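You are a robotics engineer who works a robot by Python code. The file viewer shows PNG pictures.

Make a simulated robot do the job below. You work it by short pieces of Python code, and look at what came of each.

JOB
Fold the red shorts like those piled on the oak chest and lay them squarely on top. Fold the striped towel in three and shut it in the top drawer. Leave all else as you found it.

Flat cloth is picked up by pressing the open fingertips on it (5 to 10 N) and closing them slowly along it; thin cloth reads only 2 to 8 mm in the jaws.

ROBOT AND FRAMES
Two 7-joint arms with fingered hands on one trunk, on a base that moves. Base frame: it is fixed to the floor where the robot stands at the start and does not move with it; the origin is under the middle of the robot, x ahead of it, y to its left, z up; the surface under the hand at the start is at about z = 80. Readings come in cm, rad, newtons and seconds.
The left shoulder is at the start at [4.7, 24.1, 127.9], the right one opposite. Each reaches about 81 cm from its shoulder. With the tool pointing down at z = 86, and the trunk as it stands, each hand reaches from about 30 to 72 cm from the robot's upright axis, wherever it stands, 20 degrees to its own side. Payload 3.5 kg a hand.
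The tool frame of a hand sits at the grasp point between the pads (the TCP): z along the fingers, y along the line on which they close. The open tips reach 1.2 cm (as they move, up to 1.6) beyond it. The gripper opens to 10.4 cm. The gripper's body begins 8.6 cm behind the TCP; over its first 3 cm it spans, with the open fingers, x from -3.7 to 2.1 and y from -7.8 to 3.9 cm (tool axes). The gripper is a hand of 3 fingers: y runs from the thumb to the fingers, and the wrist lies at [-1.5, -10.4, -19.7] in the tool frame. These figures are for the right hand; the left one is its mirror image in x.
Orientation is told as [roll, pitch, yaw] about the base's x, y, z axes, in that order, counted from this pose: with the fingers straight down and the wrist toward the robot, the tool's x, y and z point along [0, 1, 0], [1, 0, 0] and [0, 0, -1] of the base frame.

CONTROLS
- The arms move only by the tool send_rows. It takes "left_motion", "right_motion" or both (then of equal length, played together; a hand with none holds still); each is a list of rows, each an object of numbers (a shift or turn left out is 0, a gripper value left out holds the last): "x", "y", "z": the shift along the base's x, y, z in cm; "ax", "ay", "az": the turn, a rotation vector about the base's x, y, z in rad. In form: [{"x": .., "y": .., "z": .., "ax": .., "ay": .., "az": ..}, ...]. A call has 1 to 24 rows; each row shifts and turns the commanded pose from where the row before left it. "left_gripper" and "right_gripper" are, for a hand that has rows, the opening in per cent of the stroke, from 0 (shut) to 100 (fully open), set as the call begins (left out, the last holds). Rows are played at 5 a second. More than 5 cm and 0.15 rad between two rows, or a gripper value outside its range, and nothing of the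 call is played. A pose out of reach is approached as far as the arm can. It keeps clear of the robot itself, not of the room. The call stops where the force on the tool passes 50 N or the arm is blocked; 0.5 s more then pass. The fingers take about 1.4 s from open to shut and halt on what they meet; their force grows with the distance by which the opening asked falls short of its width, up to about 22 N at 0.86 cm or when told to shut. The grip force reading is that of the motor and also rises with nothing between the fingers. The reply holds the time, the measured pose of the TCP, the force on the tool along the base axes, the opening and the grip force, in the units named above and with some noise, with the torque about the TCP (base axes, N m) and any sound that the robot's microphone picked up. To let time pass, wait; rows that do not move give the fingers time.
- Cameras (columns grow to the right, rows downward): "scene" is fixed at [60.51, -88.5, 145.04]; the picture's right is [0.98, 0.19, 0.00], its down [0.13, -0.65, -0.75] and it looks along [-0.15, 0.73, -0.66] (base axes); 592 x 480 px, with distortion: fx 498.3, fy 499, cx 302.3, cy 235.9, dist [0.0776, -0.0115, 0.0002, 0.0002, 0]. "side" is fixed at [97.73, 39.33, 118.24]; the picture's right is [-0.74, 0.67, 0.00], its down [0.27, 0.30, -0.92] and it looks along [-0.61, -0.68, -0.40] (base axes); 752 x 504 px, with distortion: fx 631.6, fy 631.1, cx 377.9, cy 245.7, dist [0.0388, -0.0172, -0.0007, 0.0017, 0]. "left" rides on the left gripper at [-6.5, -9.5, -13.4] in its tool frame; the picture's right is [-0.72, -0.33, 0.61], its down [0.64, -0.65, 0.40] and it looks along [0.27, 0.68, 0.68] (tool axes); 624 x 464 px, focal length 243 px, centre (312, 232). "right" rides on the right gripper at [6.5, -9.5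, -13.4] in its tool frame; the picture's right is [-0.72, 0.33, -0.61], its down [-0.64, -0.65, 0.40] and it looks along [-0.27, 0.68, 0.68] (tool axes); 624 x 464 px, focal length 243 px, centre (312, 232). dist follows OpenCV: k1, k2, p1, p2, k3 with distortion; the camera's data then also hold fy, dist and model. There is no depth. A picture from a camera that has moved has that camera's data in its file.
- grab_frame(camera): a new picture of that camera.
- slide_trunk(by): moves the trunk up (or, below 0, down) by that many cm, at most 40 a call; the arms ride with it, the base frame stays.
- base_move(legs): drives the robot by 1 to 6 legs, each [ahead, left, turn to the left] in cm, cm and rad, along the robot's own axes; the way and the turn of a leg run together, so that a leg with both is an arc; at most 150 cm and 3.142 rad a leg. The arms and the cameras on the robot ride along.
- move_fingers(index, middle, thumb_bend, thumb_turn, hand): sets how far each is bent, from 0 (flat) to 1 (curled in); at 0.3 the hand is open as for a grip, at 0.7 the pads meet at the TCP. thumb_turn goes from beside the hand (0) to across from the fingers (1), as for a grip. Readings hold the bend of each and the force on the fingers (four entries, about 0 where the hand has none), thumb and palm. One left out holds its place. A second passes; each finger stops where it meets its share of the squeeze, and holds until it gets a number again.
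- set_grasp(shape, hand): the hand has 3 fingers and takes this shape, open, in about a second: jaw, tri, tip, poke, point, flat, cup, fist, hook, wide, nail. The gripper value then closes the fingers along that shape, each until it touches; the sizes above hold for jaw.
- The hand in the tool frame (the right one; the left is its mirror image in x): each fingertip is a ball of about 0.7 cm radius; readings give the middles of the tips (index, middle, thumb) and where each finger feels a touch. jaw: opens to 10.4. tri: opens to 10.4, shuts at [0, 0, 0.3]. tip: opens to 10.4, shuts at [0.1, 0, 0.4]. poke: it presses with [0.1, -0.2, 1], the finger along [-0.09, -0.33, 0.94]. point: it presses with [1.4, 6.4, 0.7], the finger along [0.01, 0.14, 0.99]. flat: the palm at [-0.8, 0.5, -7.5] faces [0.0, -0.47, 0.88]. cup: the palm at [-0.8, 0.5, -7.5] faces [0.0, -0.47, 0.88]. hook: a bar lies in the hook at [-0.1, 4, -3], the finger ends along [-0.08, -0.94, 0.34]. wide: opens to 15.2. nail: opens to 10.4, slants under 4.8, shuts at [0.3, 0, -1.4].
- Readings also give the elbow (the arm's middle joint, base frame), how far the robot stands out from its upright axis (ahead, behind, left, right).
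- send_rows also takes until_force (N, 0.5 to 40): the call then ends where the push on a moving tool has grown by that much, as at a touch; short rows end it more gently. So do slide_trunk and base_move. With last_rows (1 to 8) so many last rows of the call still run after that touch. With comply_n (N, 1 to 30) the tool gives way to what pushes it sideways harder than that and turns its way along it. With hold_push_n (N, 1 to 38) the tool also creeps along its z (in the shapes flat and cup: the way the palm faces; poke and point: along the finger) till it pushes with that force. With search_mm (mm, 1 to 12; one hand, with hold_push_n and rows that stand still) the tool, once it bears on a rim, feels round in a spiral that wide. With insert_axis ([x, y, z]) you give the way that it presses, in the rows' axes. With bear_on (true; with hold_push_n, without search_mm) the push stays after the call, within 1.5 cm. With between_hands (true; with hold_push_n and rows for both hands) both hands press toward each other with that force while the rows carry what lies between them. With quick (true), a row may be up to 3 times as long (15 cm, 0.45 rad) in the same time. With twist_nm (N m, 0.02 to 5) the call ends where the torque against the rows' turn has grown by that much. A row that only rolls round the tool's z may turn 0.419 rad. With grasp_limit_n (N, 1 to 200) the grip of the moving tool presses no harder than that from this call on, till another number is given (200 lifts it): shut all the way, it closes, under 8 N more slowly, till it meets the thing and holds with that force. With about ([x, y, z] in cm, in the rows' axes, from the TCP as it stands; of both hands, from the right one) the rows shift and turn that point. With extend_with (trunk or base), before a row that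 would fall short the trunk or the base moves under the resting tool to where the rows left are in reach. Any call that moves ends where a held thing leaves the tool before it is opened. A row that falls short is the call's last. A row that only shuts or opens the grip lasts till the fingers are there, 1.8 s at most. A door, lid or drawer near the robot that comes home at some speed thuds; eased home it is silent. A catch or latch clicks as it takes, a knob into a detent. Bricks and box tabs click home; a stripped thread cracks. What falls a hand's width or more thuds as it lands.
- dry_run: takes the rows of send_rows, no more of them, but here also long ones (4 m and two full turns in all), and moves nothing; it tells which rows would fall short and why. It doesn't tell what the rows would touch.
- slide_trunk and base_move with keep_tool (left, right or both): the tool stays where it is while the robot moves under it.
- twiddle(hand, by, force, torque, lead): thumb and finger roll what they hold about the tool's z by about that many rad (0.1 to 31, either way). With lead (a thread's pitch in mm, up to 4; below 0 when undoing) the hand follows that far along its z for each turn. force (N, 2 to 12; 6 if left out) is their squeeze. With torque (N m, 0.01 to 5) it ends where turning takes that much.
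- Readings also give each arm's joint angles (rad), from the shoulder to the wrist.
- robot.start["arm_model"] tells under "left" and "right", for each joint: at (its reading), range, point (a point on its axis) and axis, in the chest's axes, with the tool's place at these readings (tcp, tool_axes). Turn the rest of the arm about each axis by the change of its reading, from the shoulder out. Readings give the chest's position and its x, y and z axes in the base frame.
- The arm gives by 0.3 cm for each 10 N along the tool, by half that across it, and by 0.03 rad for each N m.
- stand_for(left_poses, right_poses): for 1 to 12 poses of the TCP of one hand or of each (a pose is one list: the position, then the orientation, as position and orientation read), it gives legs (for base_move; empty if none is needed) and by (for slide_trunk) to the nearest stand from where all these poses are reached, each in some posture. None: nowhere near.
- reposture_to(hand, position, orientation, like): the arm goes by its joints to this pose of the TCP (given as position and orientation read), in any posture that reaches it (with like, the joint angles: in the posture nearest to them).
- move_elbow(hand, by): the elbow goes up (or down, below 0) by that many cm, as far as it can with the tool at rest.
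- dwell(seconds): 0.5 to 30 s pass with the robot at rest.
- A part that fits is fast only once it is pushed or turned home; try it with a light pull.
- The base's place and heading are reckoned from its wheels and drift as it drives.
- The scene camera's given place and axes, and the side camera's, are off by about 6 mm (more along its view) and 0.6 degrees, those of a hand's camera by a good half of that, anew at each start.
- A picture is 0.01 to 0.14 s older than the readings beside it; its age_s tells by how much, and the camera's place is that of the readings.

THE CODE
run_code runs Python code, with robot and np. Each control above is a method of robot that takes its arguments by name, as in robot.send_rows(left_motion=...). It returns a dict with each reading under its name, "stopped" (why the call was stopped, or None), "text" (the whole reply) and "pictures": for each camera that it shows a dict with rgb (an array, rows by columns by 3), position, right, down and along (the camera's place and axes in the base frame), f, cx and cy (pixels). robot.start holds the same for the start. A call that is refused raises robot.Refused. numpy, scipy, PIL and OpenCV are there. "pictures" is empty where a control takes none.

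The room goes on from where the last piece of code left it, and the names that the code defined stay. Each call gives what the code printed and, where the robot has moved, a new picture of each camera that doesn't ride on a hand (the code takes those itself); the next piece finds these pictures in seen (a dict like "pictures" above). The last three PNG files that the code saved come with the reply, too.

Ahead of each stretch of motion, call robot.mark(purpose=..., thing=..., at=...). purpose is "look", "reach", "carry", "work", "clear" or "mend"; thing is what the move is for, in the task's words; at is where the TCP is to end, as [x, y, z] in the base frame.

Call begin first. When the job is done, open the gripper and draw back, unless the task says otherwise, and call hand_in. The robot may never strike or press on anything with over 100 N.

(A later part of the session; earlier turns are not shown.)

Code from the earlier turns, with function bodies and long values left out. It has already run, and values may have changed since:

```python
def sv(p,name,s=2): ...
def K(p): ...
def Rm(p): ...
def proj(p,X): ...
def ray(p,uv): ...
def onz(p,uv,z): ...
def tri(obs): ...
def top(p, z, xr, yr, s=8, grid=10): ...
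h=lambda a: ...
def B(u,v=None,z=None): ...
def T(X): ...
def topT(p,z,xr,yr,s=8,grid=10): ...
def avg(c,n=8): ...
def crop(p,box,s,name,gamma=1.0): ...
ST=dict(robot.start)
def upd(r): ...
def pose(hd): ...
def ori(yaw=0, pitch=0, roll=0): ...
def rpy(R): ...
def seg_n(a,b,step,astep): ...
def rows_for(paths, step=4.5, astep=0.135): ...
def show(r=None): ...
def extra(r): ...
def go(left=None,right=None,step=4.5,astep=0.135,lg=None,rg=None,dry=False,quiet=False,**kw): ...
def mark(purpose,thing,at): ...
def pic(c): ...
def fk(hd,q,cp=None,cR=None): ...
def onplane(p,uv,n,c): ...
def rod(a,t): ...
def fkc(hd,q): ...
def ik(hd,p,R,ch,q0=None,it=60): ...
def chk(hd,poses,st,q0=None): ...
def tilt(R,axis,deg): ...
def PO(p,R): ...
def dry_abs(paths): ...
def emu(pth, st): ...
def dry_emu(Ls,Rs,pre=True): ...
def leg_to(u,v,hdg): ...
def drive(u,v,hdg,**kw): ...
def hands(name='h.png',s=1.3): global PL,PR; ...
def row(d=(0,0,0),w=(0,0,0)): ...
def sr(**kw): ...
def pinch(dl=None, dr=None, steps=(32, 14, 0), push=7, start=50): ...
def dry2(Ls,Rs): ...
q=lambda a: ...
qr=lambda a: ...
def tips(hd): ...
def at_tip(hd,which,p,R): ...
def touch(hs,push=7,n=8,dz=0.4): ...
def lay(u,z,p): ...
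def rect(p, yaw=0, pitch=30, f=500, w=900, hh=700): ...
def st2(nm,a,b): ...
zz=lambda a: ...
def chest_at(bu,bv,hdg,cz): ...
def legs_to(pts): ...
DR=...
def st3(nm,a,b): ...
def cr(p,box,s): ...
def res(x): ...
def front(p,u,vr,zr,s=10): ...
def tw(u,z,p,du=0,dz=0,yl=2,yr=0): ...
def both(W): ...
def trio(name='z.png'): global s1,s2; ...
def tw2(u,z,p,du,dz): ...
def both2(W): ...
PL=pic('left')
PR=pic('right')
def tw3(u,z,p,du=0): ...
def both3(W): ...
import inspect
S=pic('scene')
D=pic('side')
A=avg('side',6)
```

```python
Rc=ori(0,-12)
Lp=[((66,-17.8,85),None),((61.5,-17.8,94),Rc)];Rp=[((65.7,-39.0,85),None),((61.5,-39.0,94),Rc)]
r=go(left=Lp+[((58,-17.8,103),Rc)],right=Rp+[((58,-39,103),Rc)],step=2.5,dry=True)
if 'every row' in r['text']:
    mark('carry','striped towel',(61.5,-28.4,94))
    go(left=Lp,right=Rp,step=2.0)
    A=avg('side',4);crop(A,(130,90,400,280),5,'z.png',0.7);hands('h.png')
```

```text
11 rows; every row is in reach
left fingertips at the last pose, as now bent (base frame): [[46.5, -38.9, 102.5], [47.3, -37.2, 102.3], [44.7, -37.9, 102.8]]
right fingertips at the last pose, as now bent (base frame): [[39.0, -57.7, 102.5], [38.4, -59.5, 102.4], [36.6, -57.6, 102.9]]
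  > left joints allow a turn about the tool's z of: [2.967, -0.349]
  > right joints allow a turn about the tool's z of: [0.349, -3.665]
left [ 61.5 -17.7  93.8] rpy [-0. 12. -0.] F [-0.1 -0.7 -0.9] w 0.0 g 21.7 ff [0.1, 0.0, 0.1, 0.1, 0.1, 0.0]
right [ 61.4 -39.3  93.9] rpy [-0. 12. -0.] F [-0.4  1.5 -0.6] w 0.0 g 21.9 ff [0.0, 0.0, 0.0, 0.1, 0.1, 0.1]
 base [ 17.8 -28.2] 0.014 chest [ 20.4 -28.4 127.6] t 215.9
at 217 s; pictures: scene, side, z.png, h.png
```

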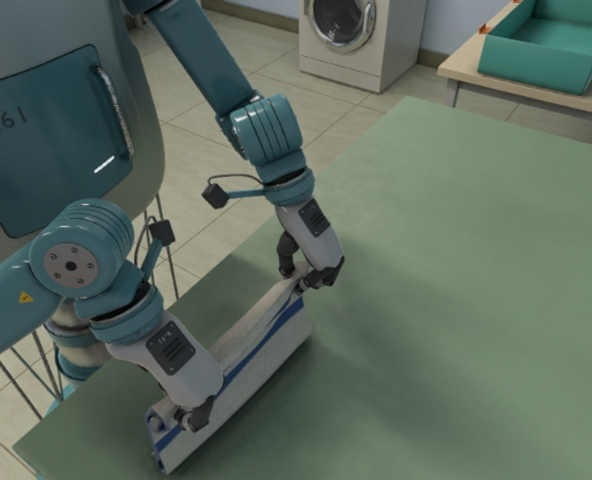

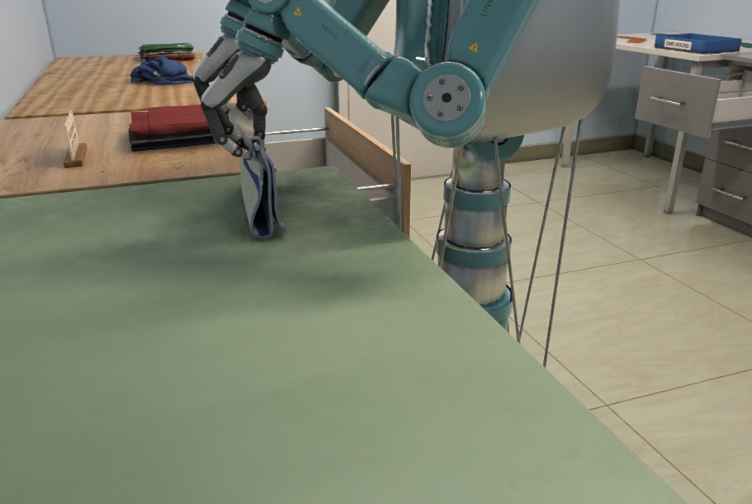

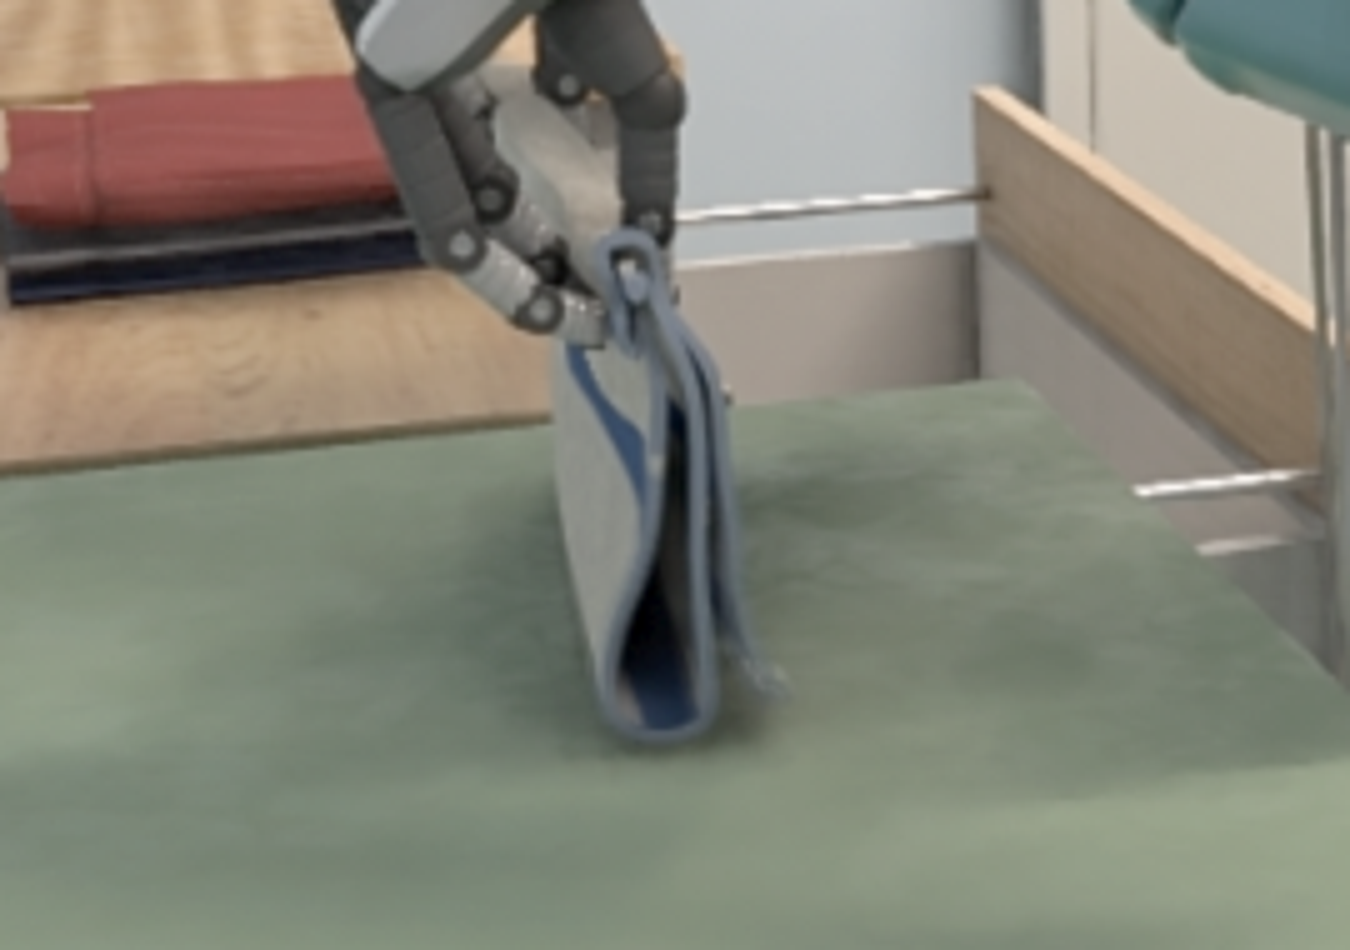

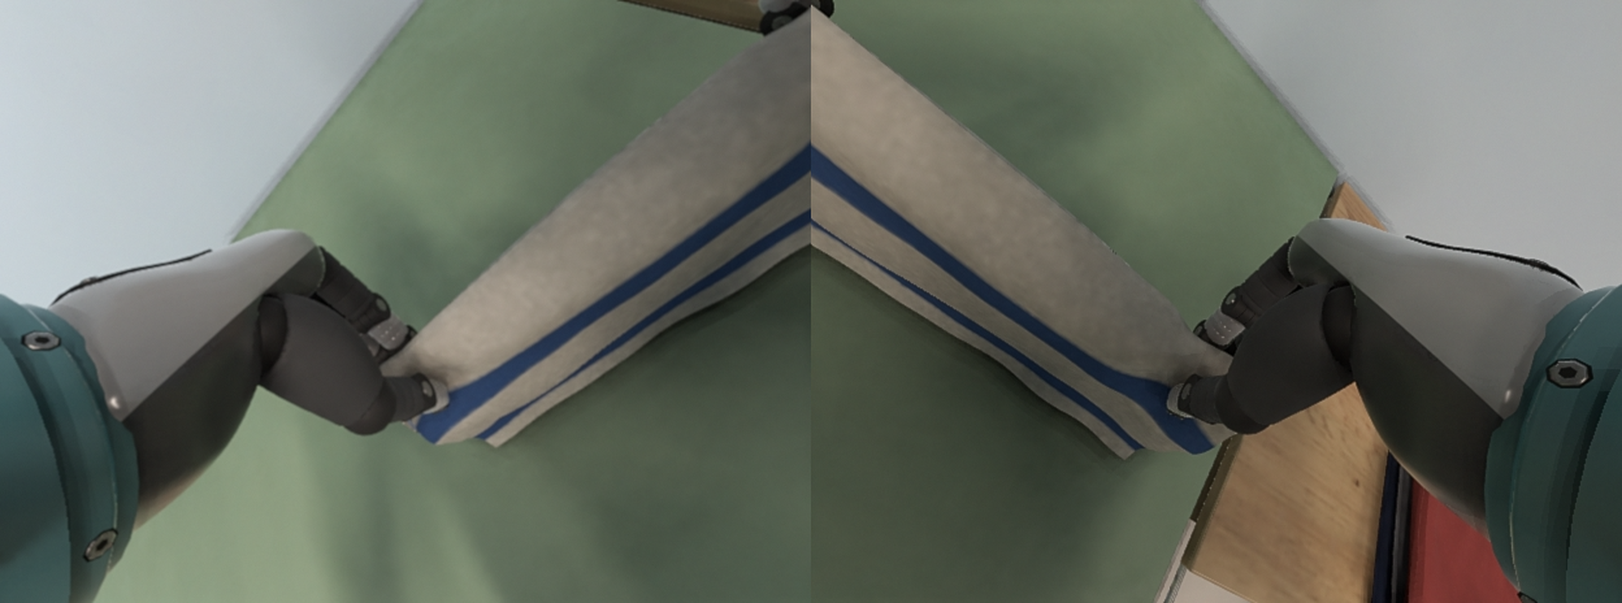

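```python
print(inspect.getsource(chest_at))
st=(-8,-89.2,0,114)
for hd,dv in (('left',10.7),('right',-10.7)):
    v=-89.2+dv
    P=[((32,v,85),ori(0,-12)),((29.5,v,72),ori(0,-12)),((35,v,66),ori(0,-20)),((42.5,v,60),ori(0,-28))]
    chk(hd,P,st,np.array(ST[hd+'_joint angles']))
PLs=[((32,-78.5,85),ori(0,-12)),((29.5,-78.5,72),ori(0,-12)),((35,-78.5,66),ori(0,-20)),((42.5,-78.5,60),ori(0,-28))]
PRs=[((p[0],-99.9,p[2]),R) for p,R in PLs]
dry2([(PLs,st)],[(PRs,st)])
print(ST['left_joint angles'],ST['right_joint angles'])
print(type(DR), len(DR))
sv(np.hstack([DR[0]['rgb'],DR[1]['rgb']]) if isinstance(DR,(list,tuple)) else DR['rgb'],'dr.png',1.3)
```

```text
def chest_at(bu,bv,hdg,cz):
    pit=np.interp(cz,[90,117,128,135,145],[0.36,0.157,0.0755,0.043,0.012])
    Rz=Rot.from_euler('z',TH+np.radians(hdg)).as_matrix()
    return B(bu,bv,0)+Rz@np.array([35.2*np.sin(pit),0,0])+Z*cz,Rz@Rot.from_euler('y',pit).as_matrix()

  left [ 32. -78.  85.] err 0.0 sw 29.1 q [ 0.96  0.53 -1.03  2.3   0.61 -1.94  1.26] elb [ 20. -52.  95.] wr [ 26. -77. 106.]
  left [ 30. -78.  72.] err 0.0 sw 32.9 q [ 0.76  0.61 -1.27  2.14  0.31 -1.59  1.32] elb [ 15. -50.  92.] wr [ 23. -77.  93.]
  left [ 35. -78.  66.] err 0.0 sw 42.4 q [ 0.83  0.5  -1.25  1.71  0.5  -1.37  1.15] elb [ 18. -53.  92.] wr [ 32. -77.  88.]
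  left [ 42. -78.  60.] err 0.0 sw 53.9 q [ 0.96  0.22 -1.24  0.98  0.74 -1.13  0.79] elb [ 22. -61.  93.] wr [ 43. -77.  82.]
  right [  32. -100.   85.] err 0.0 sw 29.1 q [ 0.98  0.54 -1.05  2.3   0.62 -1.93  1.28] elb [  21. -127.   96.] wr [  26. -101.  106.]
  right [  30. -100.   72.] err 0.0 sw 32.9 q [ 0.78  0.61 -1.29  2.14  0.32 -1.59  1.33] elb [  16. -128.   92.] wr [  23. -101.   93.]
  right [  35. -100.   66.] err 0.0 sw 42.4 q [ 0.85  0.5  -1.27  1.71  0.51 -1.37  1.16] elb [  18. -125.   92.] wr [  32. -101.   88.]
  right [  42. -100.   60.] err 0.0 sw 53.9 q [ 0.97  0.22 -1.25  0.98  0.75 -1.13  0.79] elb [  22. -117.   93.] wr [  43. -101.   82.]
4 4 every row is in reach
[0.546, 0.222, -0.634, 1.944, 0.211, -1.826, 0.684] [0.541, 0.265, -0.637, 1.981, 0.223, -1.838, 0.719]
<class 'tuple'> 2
at 217 s; pictures: scene, side, dr.png
```

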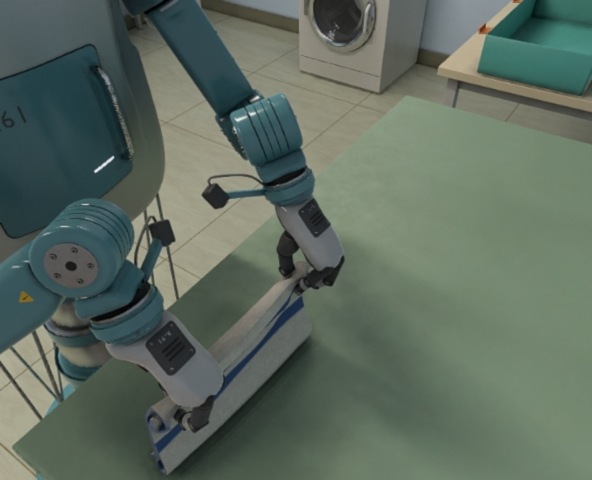

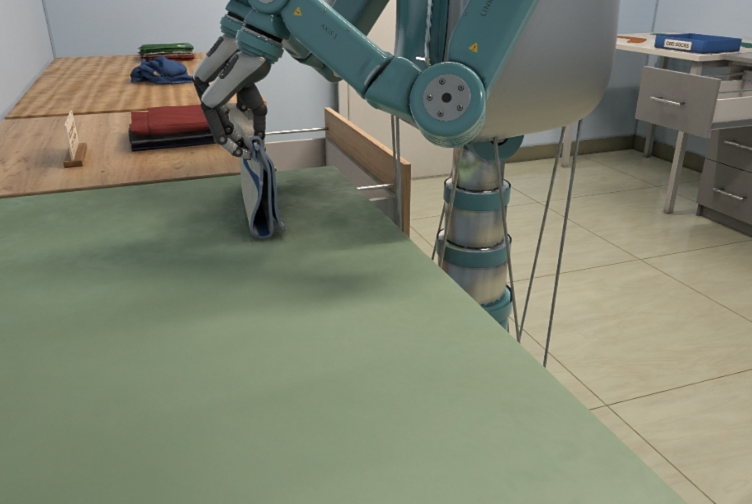

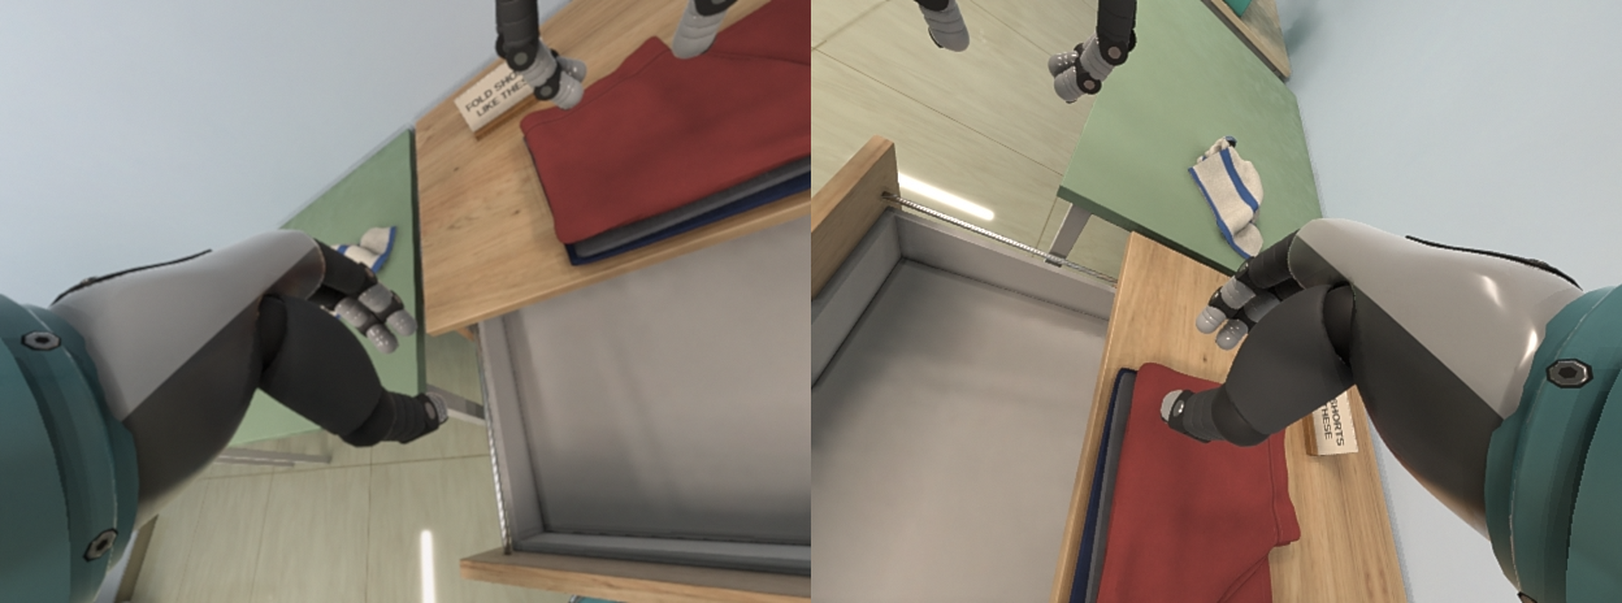

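```python
mark('carry','striped towel',(33,-89.2,98))
r=go(left=[((59,-17.75,98.5),Rc)],right=[((59,-39.15,98.5),Rc)],step=2.5,quiet=True)
if not r['stopped']:
    r=upd(robot.base_move(legs=legs_to([(-6,-41,0),(-8,-89.2,0)])));extra(r);show(r)
hands('h.png')
A=avg('side',4);crop(A,(230,0,530,260),4,'z.png',0.8)
```

```text
left [ 34.1 -78.2  98.4] rpy [-0. 12. -0.] F [-0.1 -1.3 -0.1] w 0.0 g 22.1 ff [0.0, 0.0, 0.0, 0.1, 0.1, 0.0]
right [ 34.  -99.7  98.4] rpy [-0. 12. -0.] F [ 0.4  0.8 -0.1] w 0.0 g 22.0 ff [0.0, 0.0, 0.0, 0.0, 0.0, 0.0]
 base [ -7.6 -89.6] 0.011 chest [ -4.9 -89.  127.8] t 222.9
at 224 s; pictures: scene, side, h.png, z.png
```

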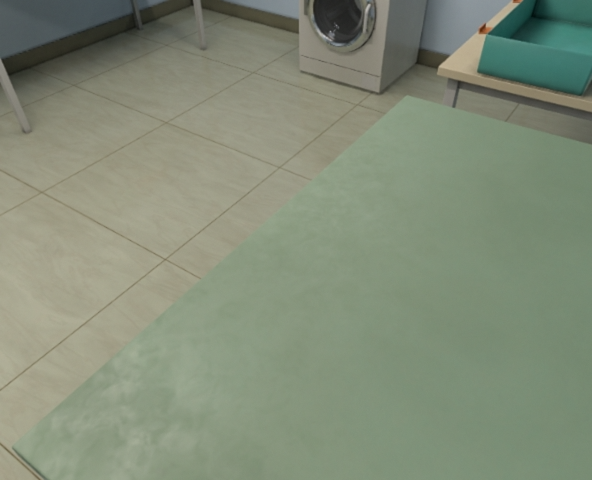

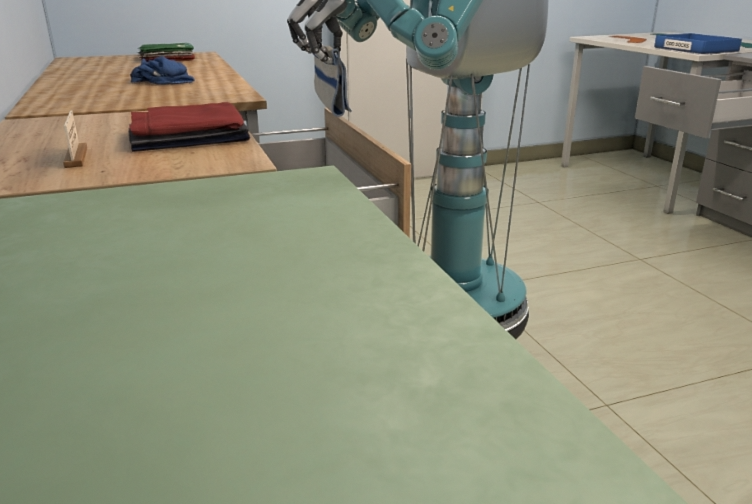

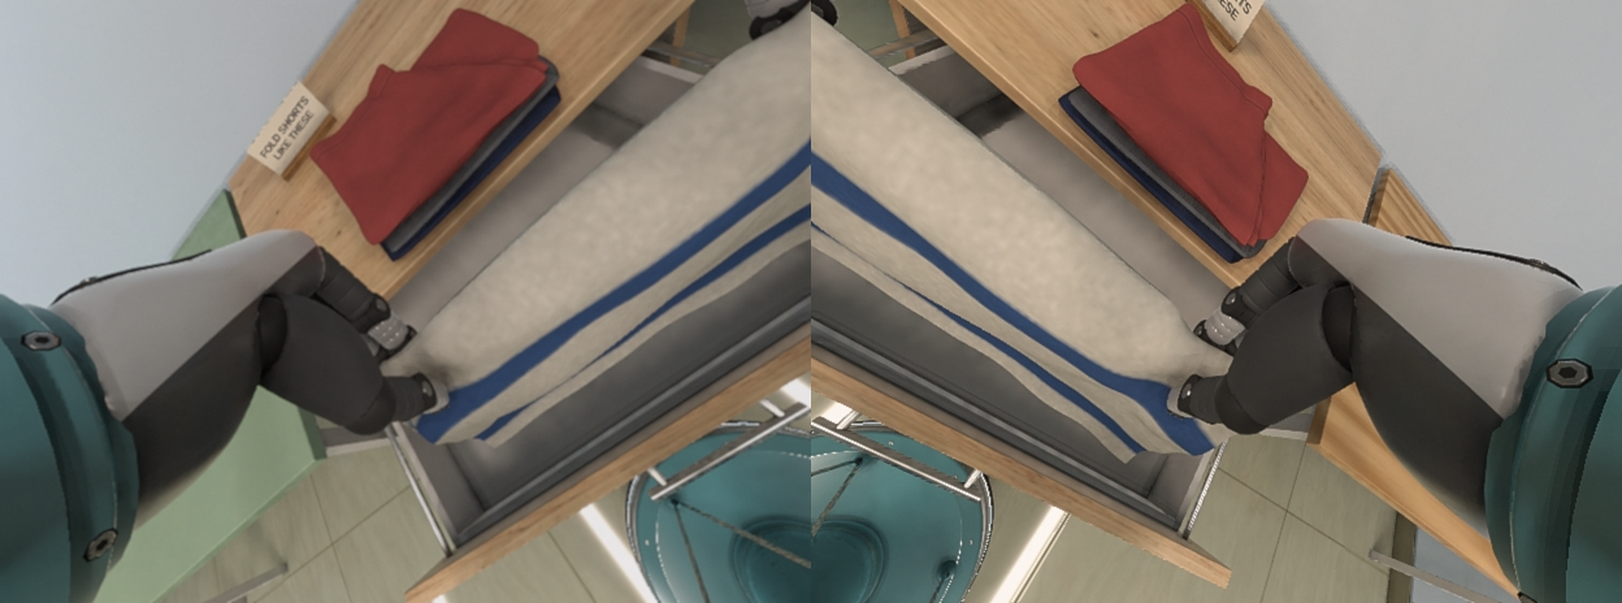

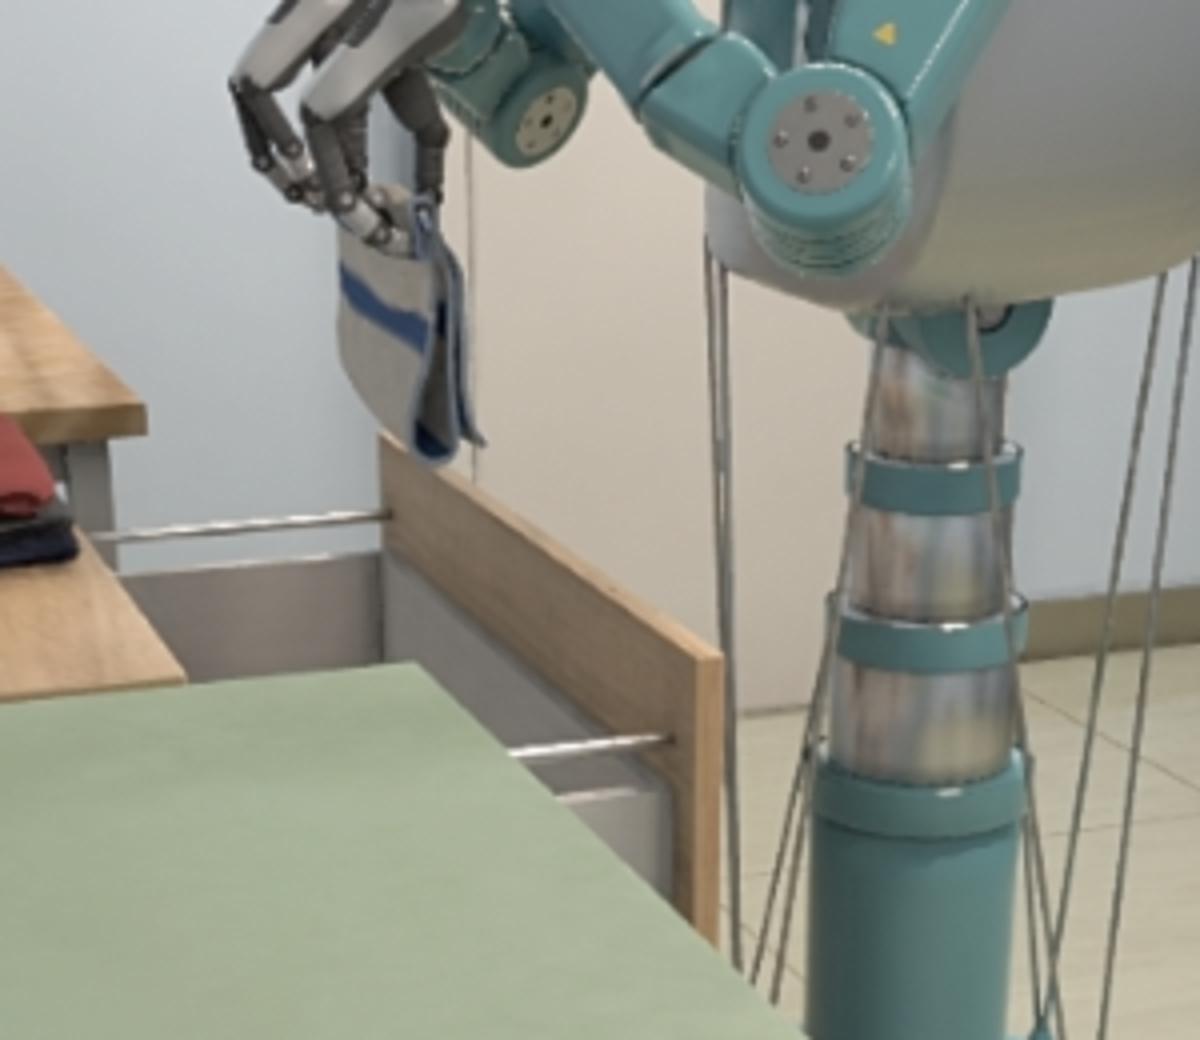

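```python
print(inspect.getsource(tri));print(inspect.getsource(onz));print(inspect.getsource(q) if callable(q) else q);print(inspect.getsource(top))
a=topT(PL,78,(5,70),(-130,-50),8,5);b=topT(PR,78,(5,70),(-130,-50),8,5)
print(type(a))
sv(np.hstack([np.array(a),np.array(b)]),'t.png',1.2)
sv(PL,'l.png',2.2);sv(PR,'r.png',2.2)
```

```text
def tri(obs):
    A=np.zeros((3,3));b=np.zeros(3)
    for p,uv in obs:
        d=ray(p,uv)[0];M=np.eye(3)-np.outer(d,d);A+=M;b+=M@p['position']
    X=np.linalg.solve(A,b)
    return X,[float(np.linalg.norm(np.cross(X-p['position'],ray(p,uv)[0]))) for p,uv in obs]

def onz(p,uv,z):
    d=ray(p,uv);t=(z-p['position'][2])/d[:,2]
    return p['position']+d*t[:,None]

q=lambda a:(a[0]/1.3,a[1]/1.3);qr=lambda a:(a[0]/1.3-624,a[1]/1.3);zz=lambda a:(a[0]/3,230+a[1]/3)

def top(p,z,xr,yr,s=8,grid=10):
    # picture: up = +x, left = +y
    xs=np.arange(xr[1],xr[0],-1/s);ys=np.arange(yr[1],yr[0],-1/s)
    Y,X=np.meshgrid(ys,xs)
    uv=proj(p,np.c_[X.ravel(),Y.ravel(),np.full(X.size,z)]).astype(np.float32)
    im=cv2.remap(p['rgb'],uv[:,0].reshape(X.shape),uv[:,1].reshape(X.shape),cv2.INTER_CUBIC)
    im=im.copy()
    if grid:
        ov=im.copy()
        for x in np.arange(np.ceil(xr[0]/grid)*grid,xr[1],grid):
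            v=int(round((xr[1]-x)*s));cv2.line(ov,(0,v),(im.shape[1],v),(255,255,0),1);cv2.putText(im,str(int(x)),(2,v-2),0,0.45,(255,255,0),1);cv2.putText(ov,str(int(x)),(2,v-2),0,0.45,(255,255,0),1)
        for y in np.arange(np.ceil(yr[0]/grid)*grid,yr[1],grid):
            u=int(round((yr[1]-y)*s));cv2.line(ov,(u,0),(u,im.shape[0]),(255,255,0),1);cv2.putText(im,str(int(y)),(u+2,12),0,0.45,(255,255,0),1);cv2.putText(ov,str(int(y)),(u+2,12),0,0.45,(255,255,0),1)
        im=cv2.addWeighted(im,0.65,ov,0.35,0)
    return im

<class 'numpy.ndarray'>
at 224 s; pictures: t.png, l.png, r.png
```

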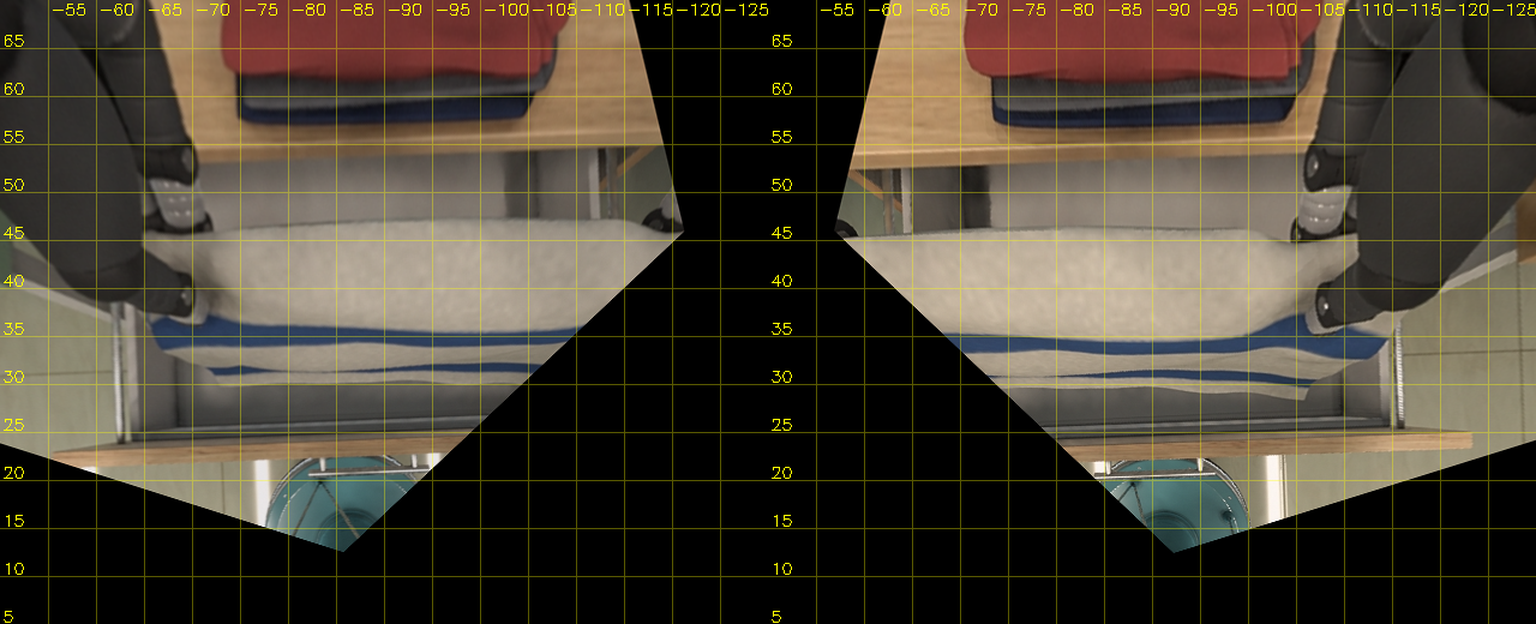

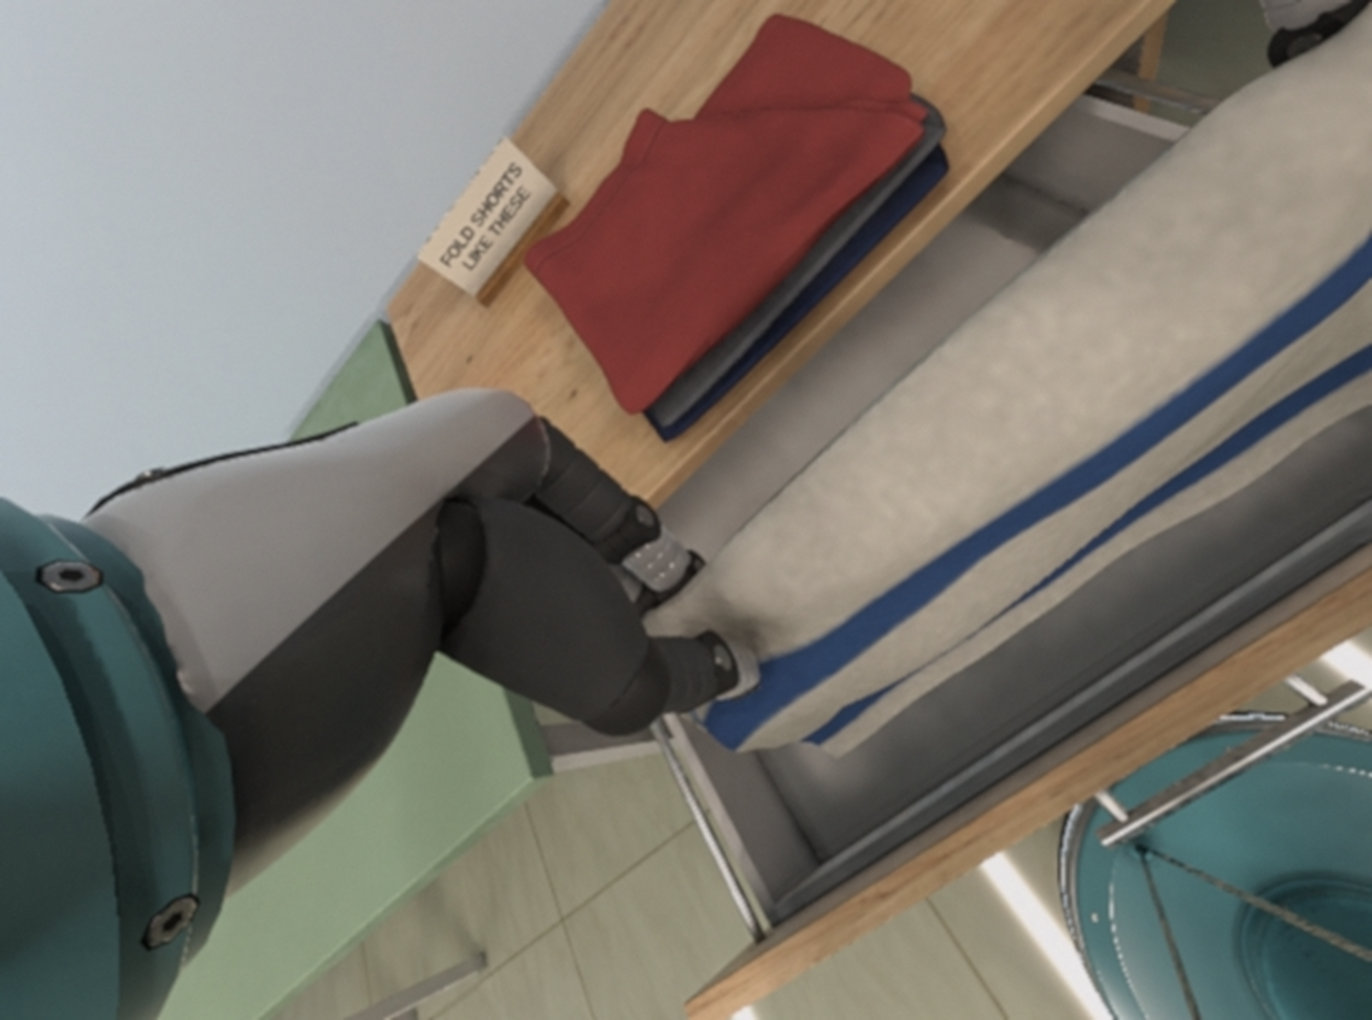

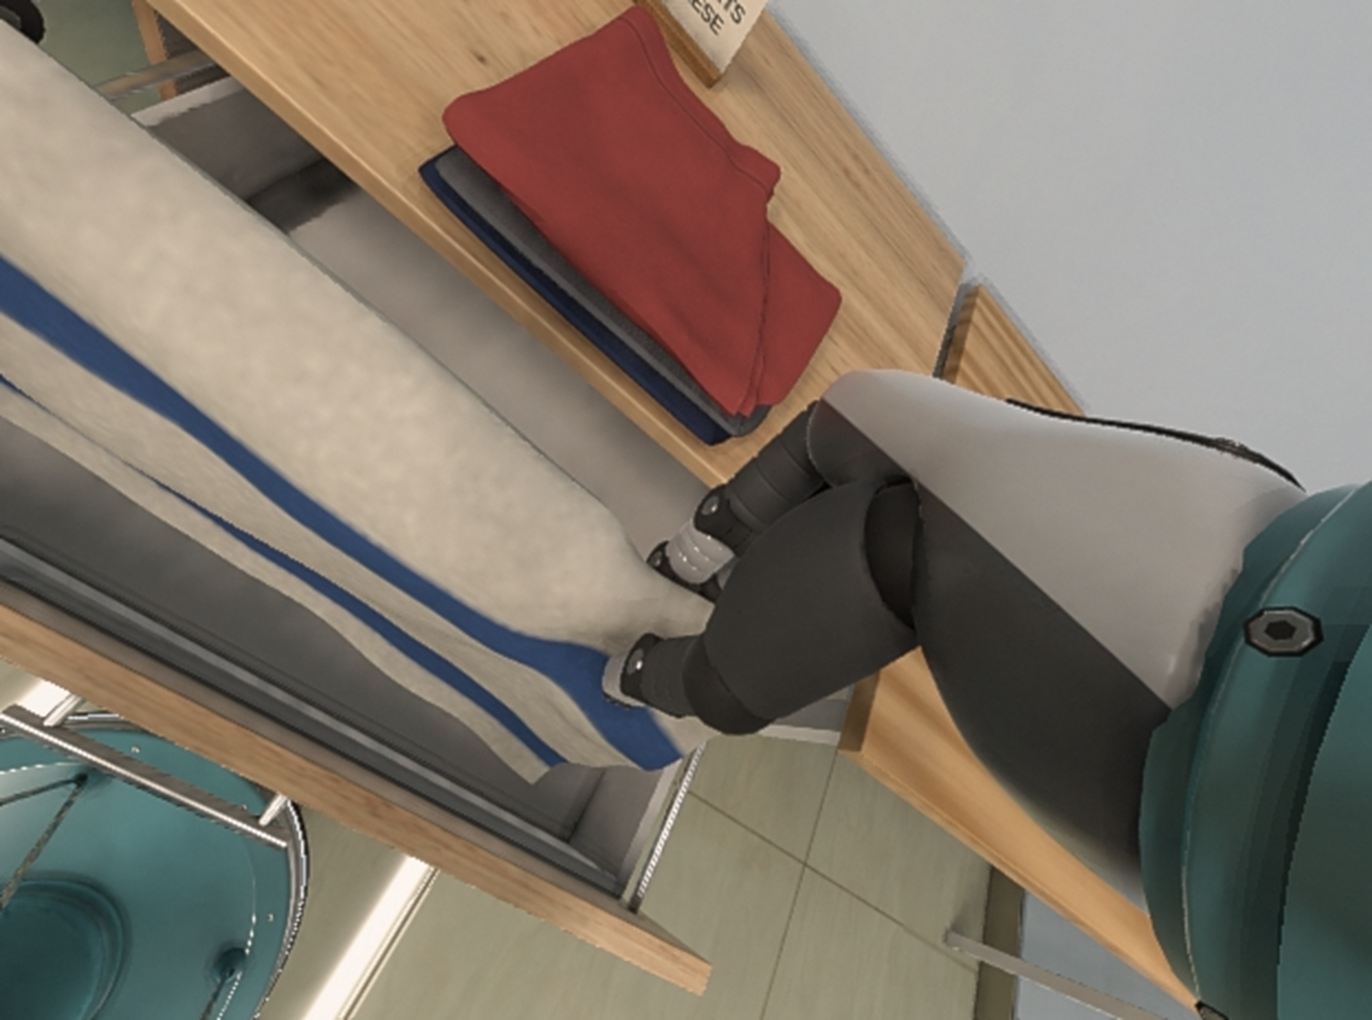

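```python
f=lambda a:(a[0]/2.2,a[1]/2.2)
for a,b in [((1103,838),(3,713)),((1363,688),(286,843)),((1120,818),(52,727)),((1322,703),(263,822))]:
    X,e=tri([(PL,f(a)),(PR,f(b))]);print(T(X).round(1),np.round(e,2))
for z in (55,56,57,58,59,60):
    print(z,T(onz(PL,f((820,858)),z)[0]).round(1),T(onz(PR,f((568,842)),z)[0]).round(1), T(onz(PL,f((1050,200)),z)[0]).round(1), T(onz(PR,f((285,180)),z)[0]).round(1))
DRW=(PL,PR)
print(T(PL['position']).round(1),T(PR['position']).round(1))
```

```text
[ 18.8 -81.6  68.8] [0.23 0.23]
[ 19.1 -97.4  67.7] [0.25 0.25]
[ 18.6 -83.   65.6] [0.28 0.28]
[ 19.4 -95.5  67.5] [0.18 0.18]
55 [ 24.8 -58.2  55. ] [  26.4 -120.5   55. ] [  64.5 -119.1   55. ] [ 63.4 -55.8  55. ]
56 [ 24.8 -58.7  56. ] [  26.4 -120.    56. ] [  63.9 -118.5   56. ] [ 62.8 -56.4  56. ]
57 [ 24.9 -59.1  57. ] [  26.4 -119.6   57. ] [  63.3 -117.9   57. ] [ 62.2 -57.1  57. ]
58 [ 24.9 -59.6  58. ] [  26.5 -119.1   58. ] [  62.6 -117.4   58. ] [ 61.6 -57.7  58. ]
59 [ 25. -60.  59.] [  26.5 -118.6   59. ] [  62.  -116.8   59. ] [ 61.  -58.4  59. ]
60 [ 25.  -60.5  60. ] [  26.5 -118.2   60. ] [  61.4 -116.2   60. ] [ 60.4 -59.   60. ]
[ 27.5 -84.9 113.5] [ 27.4 -93.2 113.6]
at 224 s; pictures: none, as the robot has not moved
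```

```python
mark('carry','striped towel',(31.8,-89.2,71))
r=upd(robot.slide_trunk(by=-13.5));extra(r);show(r)
if not r['stopped']:
    Ra=ori(1,-13)
    L=[((31.6,-78.45,71),Ra)];R_=[((32.0,-99.9,71),Ra)]
    d=go(left=L,right=R_,step=2.5,dry=True)
    if 'every row' in d['text']:
        go(left=L,right=R_,step=2.5)
print(ST['left_elbow'],T(ST['left_elbow']).round(1),T(ST['right_elbow']).round(1))
hands('h.png')
A=avg('side',4);crop(A,(230,40,530,300),4,'z.png',0.8)
```

```text
left [ 33.8 -78.5  84.8] rpy [-0. 12. -0.] F [-0.8 -0.4 -0.8] w 0.0 g 22.1 ff [0.0, 0.0, 0.0, 0.0, 0.1, 0.0]
right [ 33.9 -99.7  85. ] rpy [ 0. 12.  0.] F [ 0.7 -0.5  0.3] w 0.0 g 22.5 ff [0.0, 0.0, 0.0, 0.0, 0.1, 0.0]
 base [ -7.6 -89.6] 0.011 chest [ -0.9 -88.9 114.2] t 226.0
6 rows; every row is in reach
left fingertips at the last pose, as now bent (base frame): [[-0.8, -85.1, 70.8], [-0.1, -83.2, 70.7], [-2.6, -84.0, 71.1]]
right fingertips at the last pose, as now bent (base frame): [[-8.2, -103.9, 70.7], [-8.8, -105.8, 70.4], [-10.5, -104.0, 71.0]]
  > left joints allow a turn about the tool's z of: [4.014, -0.698]
  > right joints allow a turn about the tool's z of: [0.698, -4.014]
left [ 31.7 -78.5  71.1] rpy [ 0. 13.  1.] F [ 0.2 -1.5 -0.9] w 0.0 g 21.6 ff [0.1, 0.1, 0.0, 0.1, 0.0, 0.1]
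right [  32. -100.   71.] rpy [-0. 13.  1.] F [-1.2  1.7 -1.5] w 0.0 g 22.3 ff [0.0, 0.0, 0.1, 0.1, 0.0, 0.0]
 base [ -7.6 -89.6] 0.011 chest [ -0.9 -88.9 114.2] t 228.1
[-8.75, -53.7, 88.51] [ 12.3 -53.   88.5] [  13.8 -126.6   89.8]
at 229 s; pictures: scene, side, h.png, z.png
```

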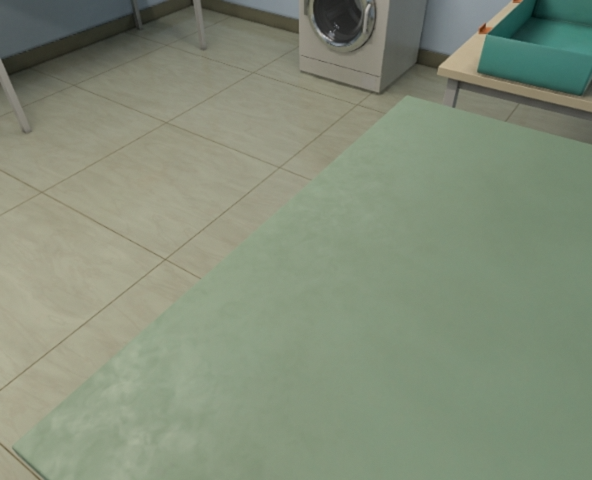

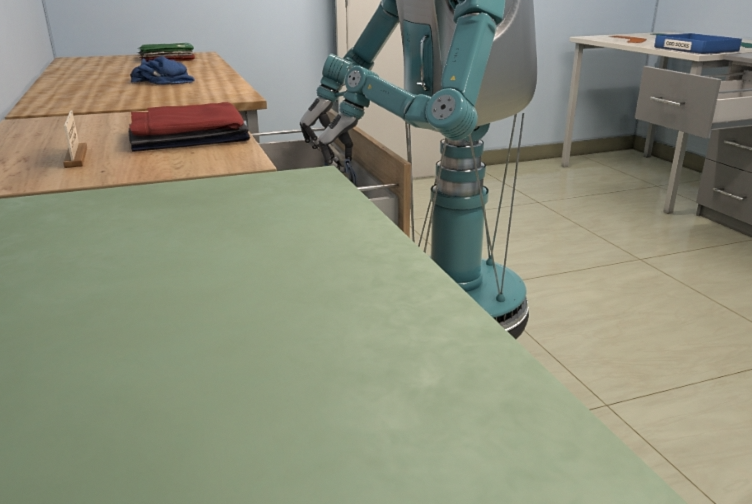

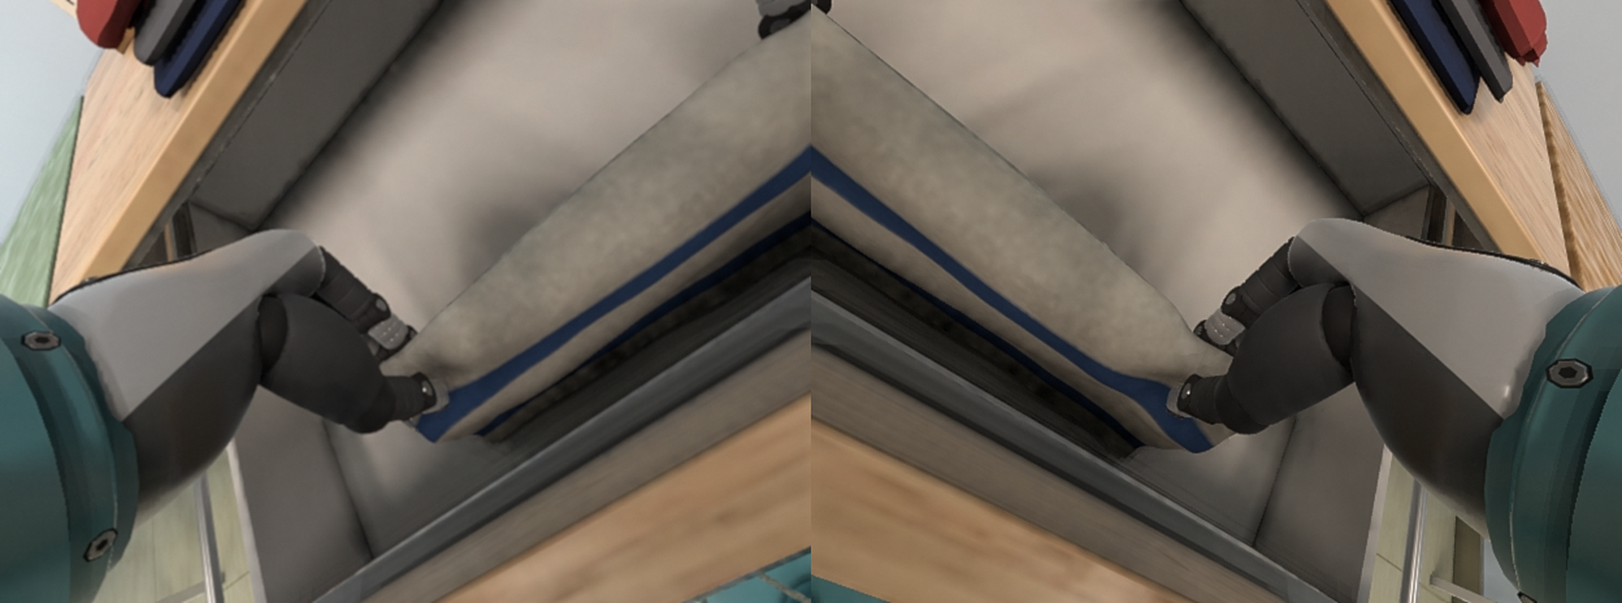

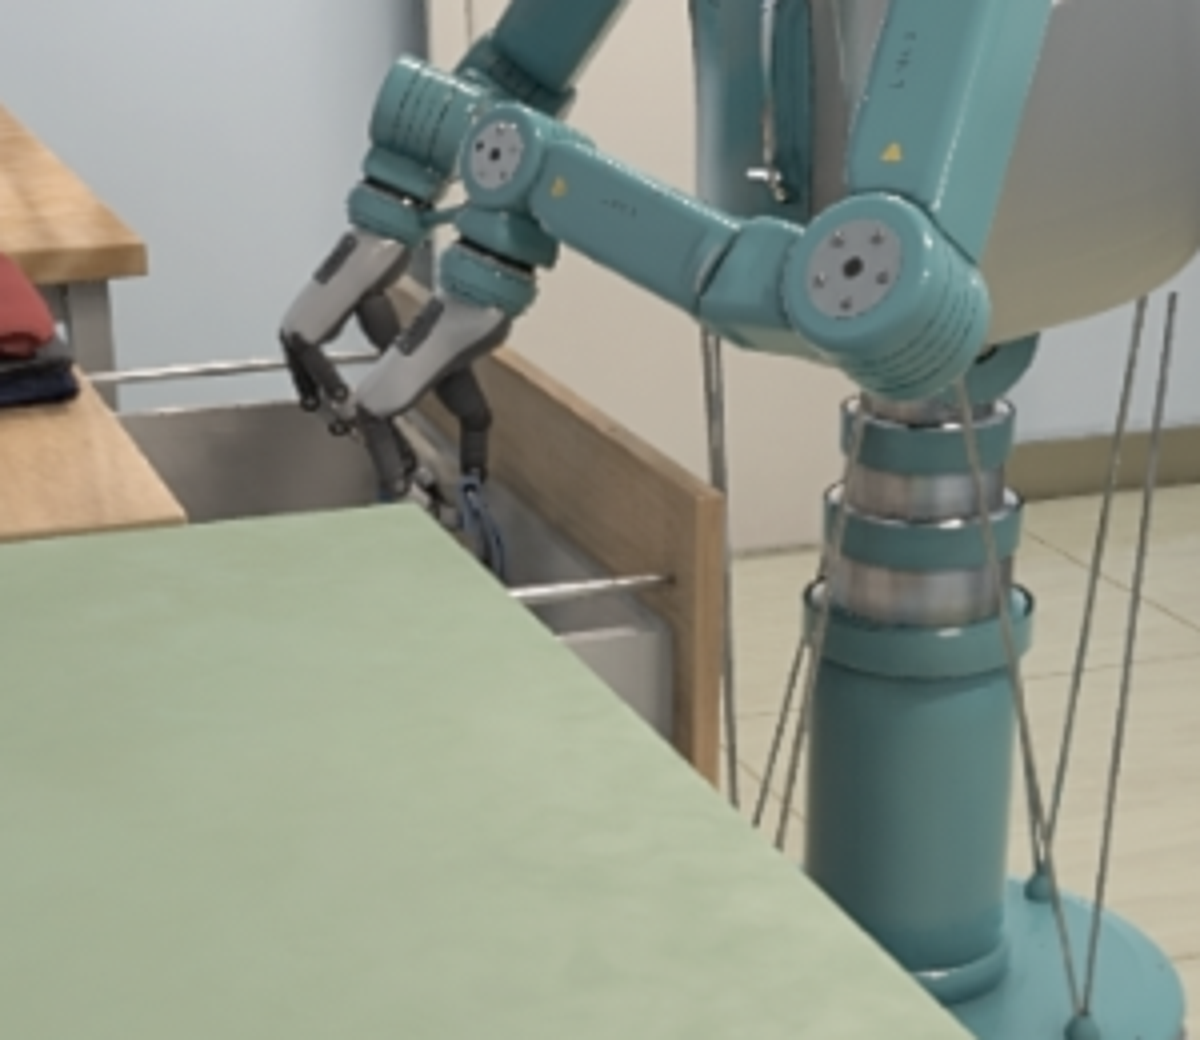

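```python
for z in (53,55,56,57,58,59,61):
    print(z,'L now',T(onz(PL,q((372,555)),z)[0]).round(1)[:2],T(onz(PL,q((262,227)),z)[0]).round(1)[:2],'then',T(onz(DRW[0],f((820,858)),z)[0]).round(1)[:2],
      '| R now',T(onz(PR,qr((1253,545)),z)[0]).round(1)[:2],T(onz(PR,qr((1365,217)),z)[0]).round(1)[:2],'then',T(onz(DRW[1],f((568,842)),z)[0]).round(1)[:2],
      '| back',T(onz(PL,q((440,3)),z)[0]).round(1)[:2],T(onz(PR,qr((1183,3)),z)[0]).round(1)[:2])
crop(PL,(280,130,624,464),3,'l.png',0.55)
```

```text
53 L now [ 24.5 -55.4] [ 83.4 -55.1] then [ 24.7 -57.3] | R now [  26.4 -123.6] [  88.  -121.9] then [  26.4 -121.4] | back [  87.1 -105.9] [ 85.9 -71.1]
55 L now [ 24.6 -57.2] [ 80.  -56.9] then [ 24.8 -58.2] | R now [  26.3 -121.8] [  84.2 -120.2] then [  26.4 -120.5] | back [  83.4 -104.6] [ 82.3 -72.4]
56 L now [ 24.6 -58.1] [ 78.2 -57.8] then [ 24.8 -58.7] | R now [  26.3 -120.9] [  82.3 -119.4] then [  26.4 -120. ] | back [  81.5 -104. ] [ 80.5 -73.1]
57 L now [ 24.7 -59. ] [ 76.5 -58.7] then [ 24.9 -59.1] | R now [  26.3 -120. ] [  80.5 -118.5] then [  26.4 -119.6] | back [  79.6 -103.4] [ 78.6 -73.8]
58 L now [ 24.7 -59.9] [ 74.7 -59.6] then [ 24.9 -59.6] | R now [  26.3 -119.1] [  78.6 -117.7] then [  26.5 -119.1] | back [  77.8 -102.8] [ 76.8 -74.5]
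59 L now [ 24.7 -60.8] [ 73.  -60.5] then [ 25. -60.] | R now [  26.2 -118.2] [  76.7 -116.8] then [  26.5 -118.6] | back [  75.9 -102.1] [ 75.  -75.1]
61 L now [ 24.8 -62.6] [ 69.5 -62.3] then [ 25.1 -60.9] | R now [  26.2 -116.4] [  72.9 -115.1] then [  26.5 -117.7] | back [  72.2 -100.9] [ 71.4 -76.5]
at 229 s; pictures: l.png
```

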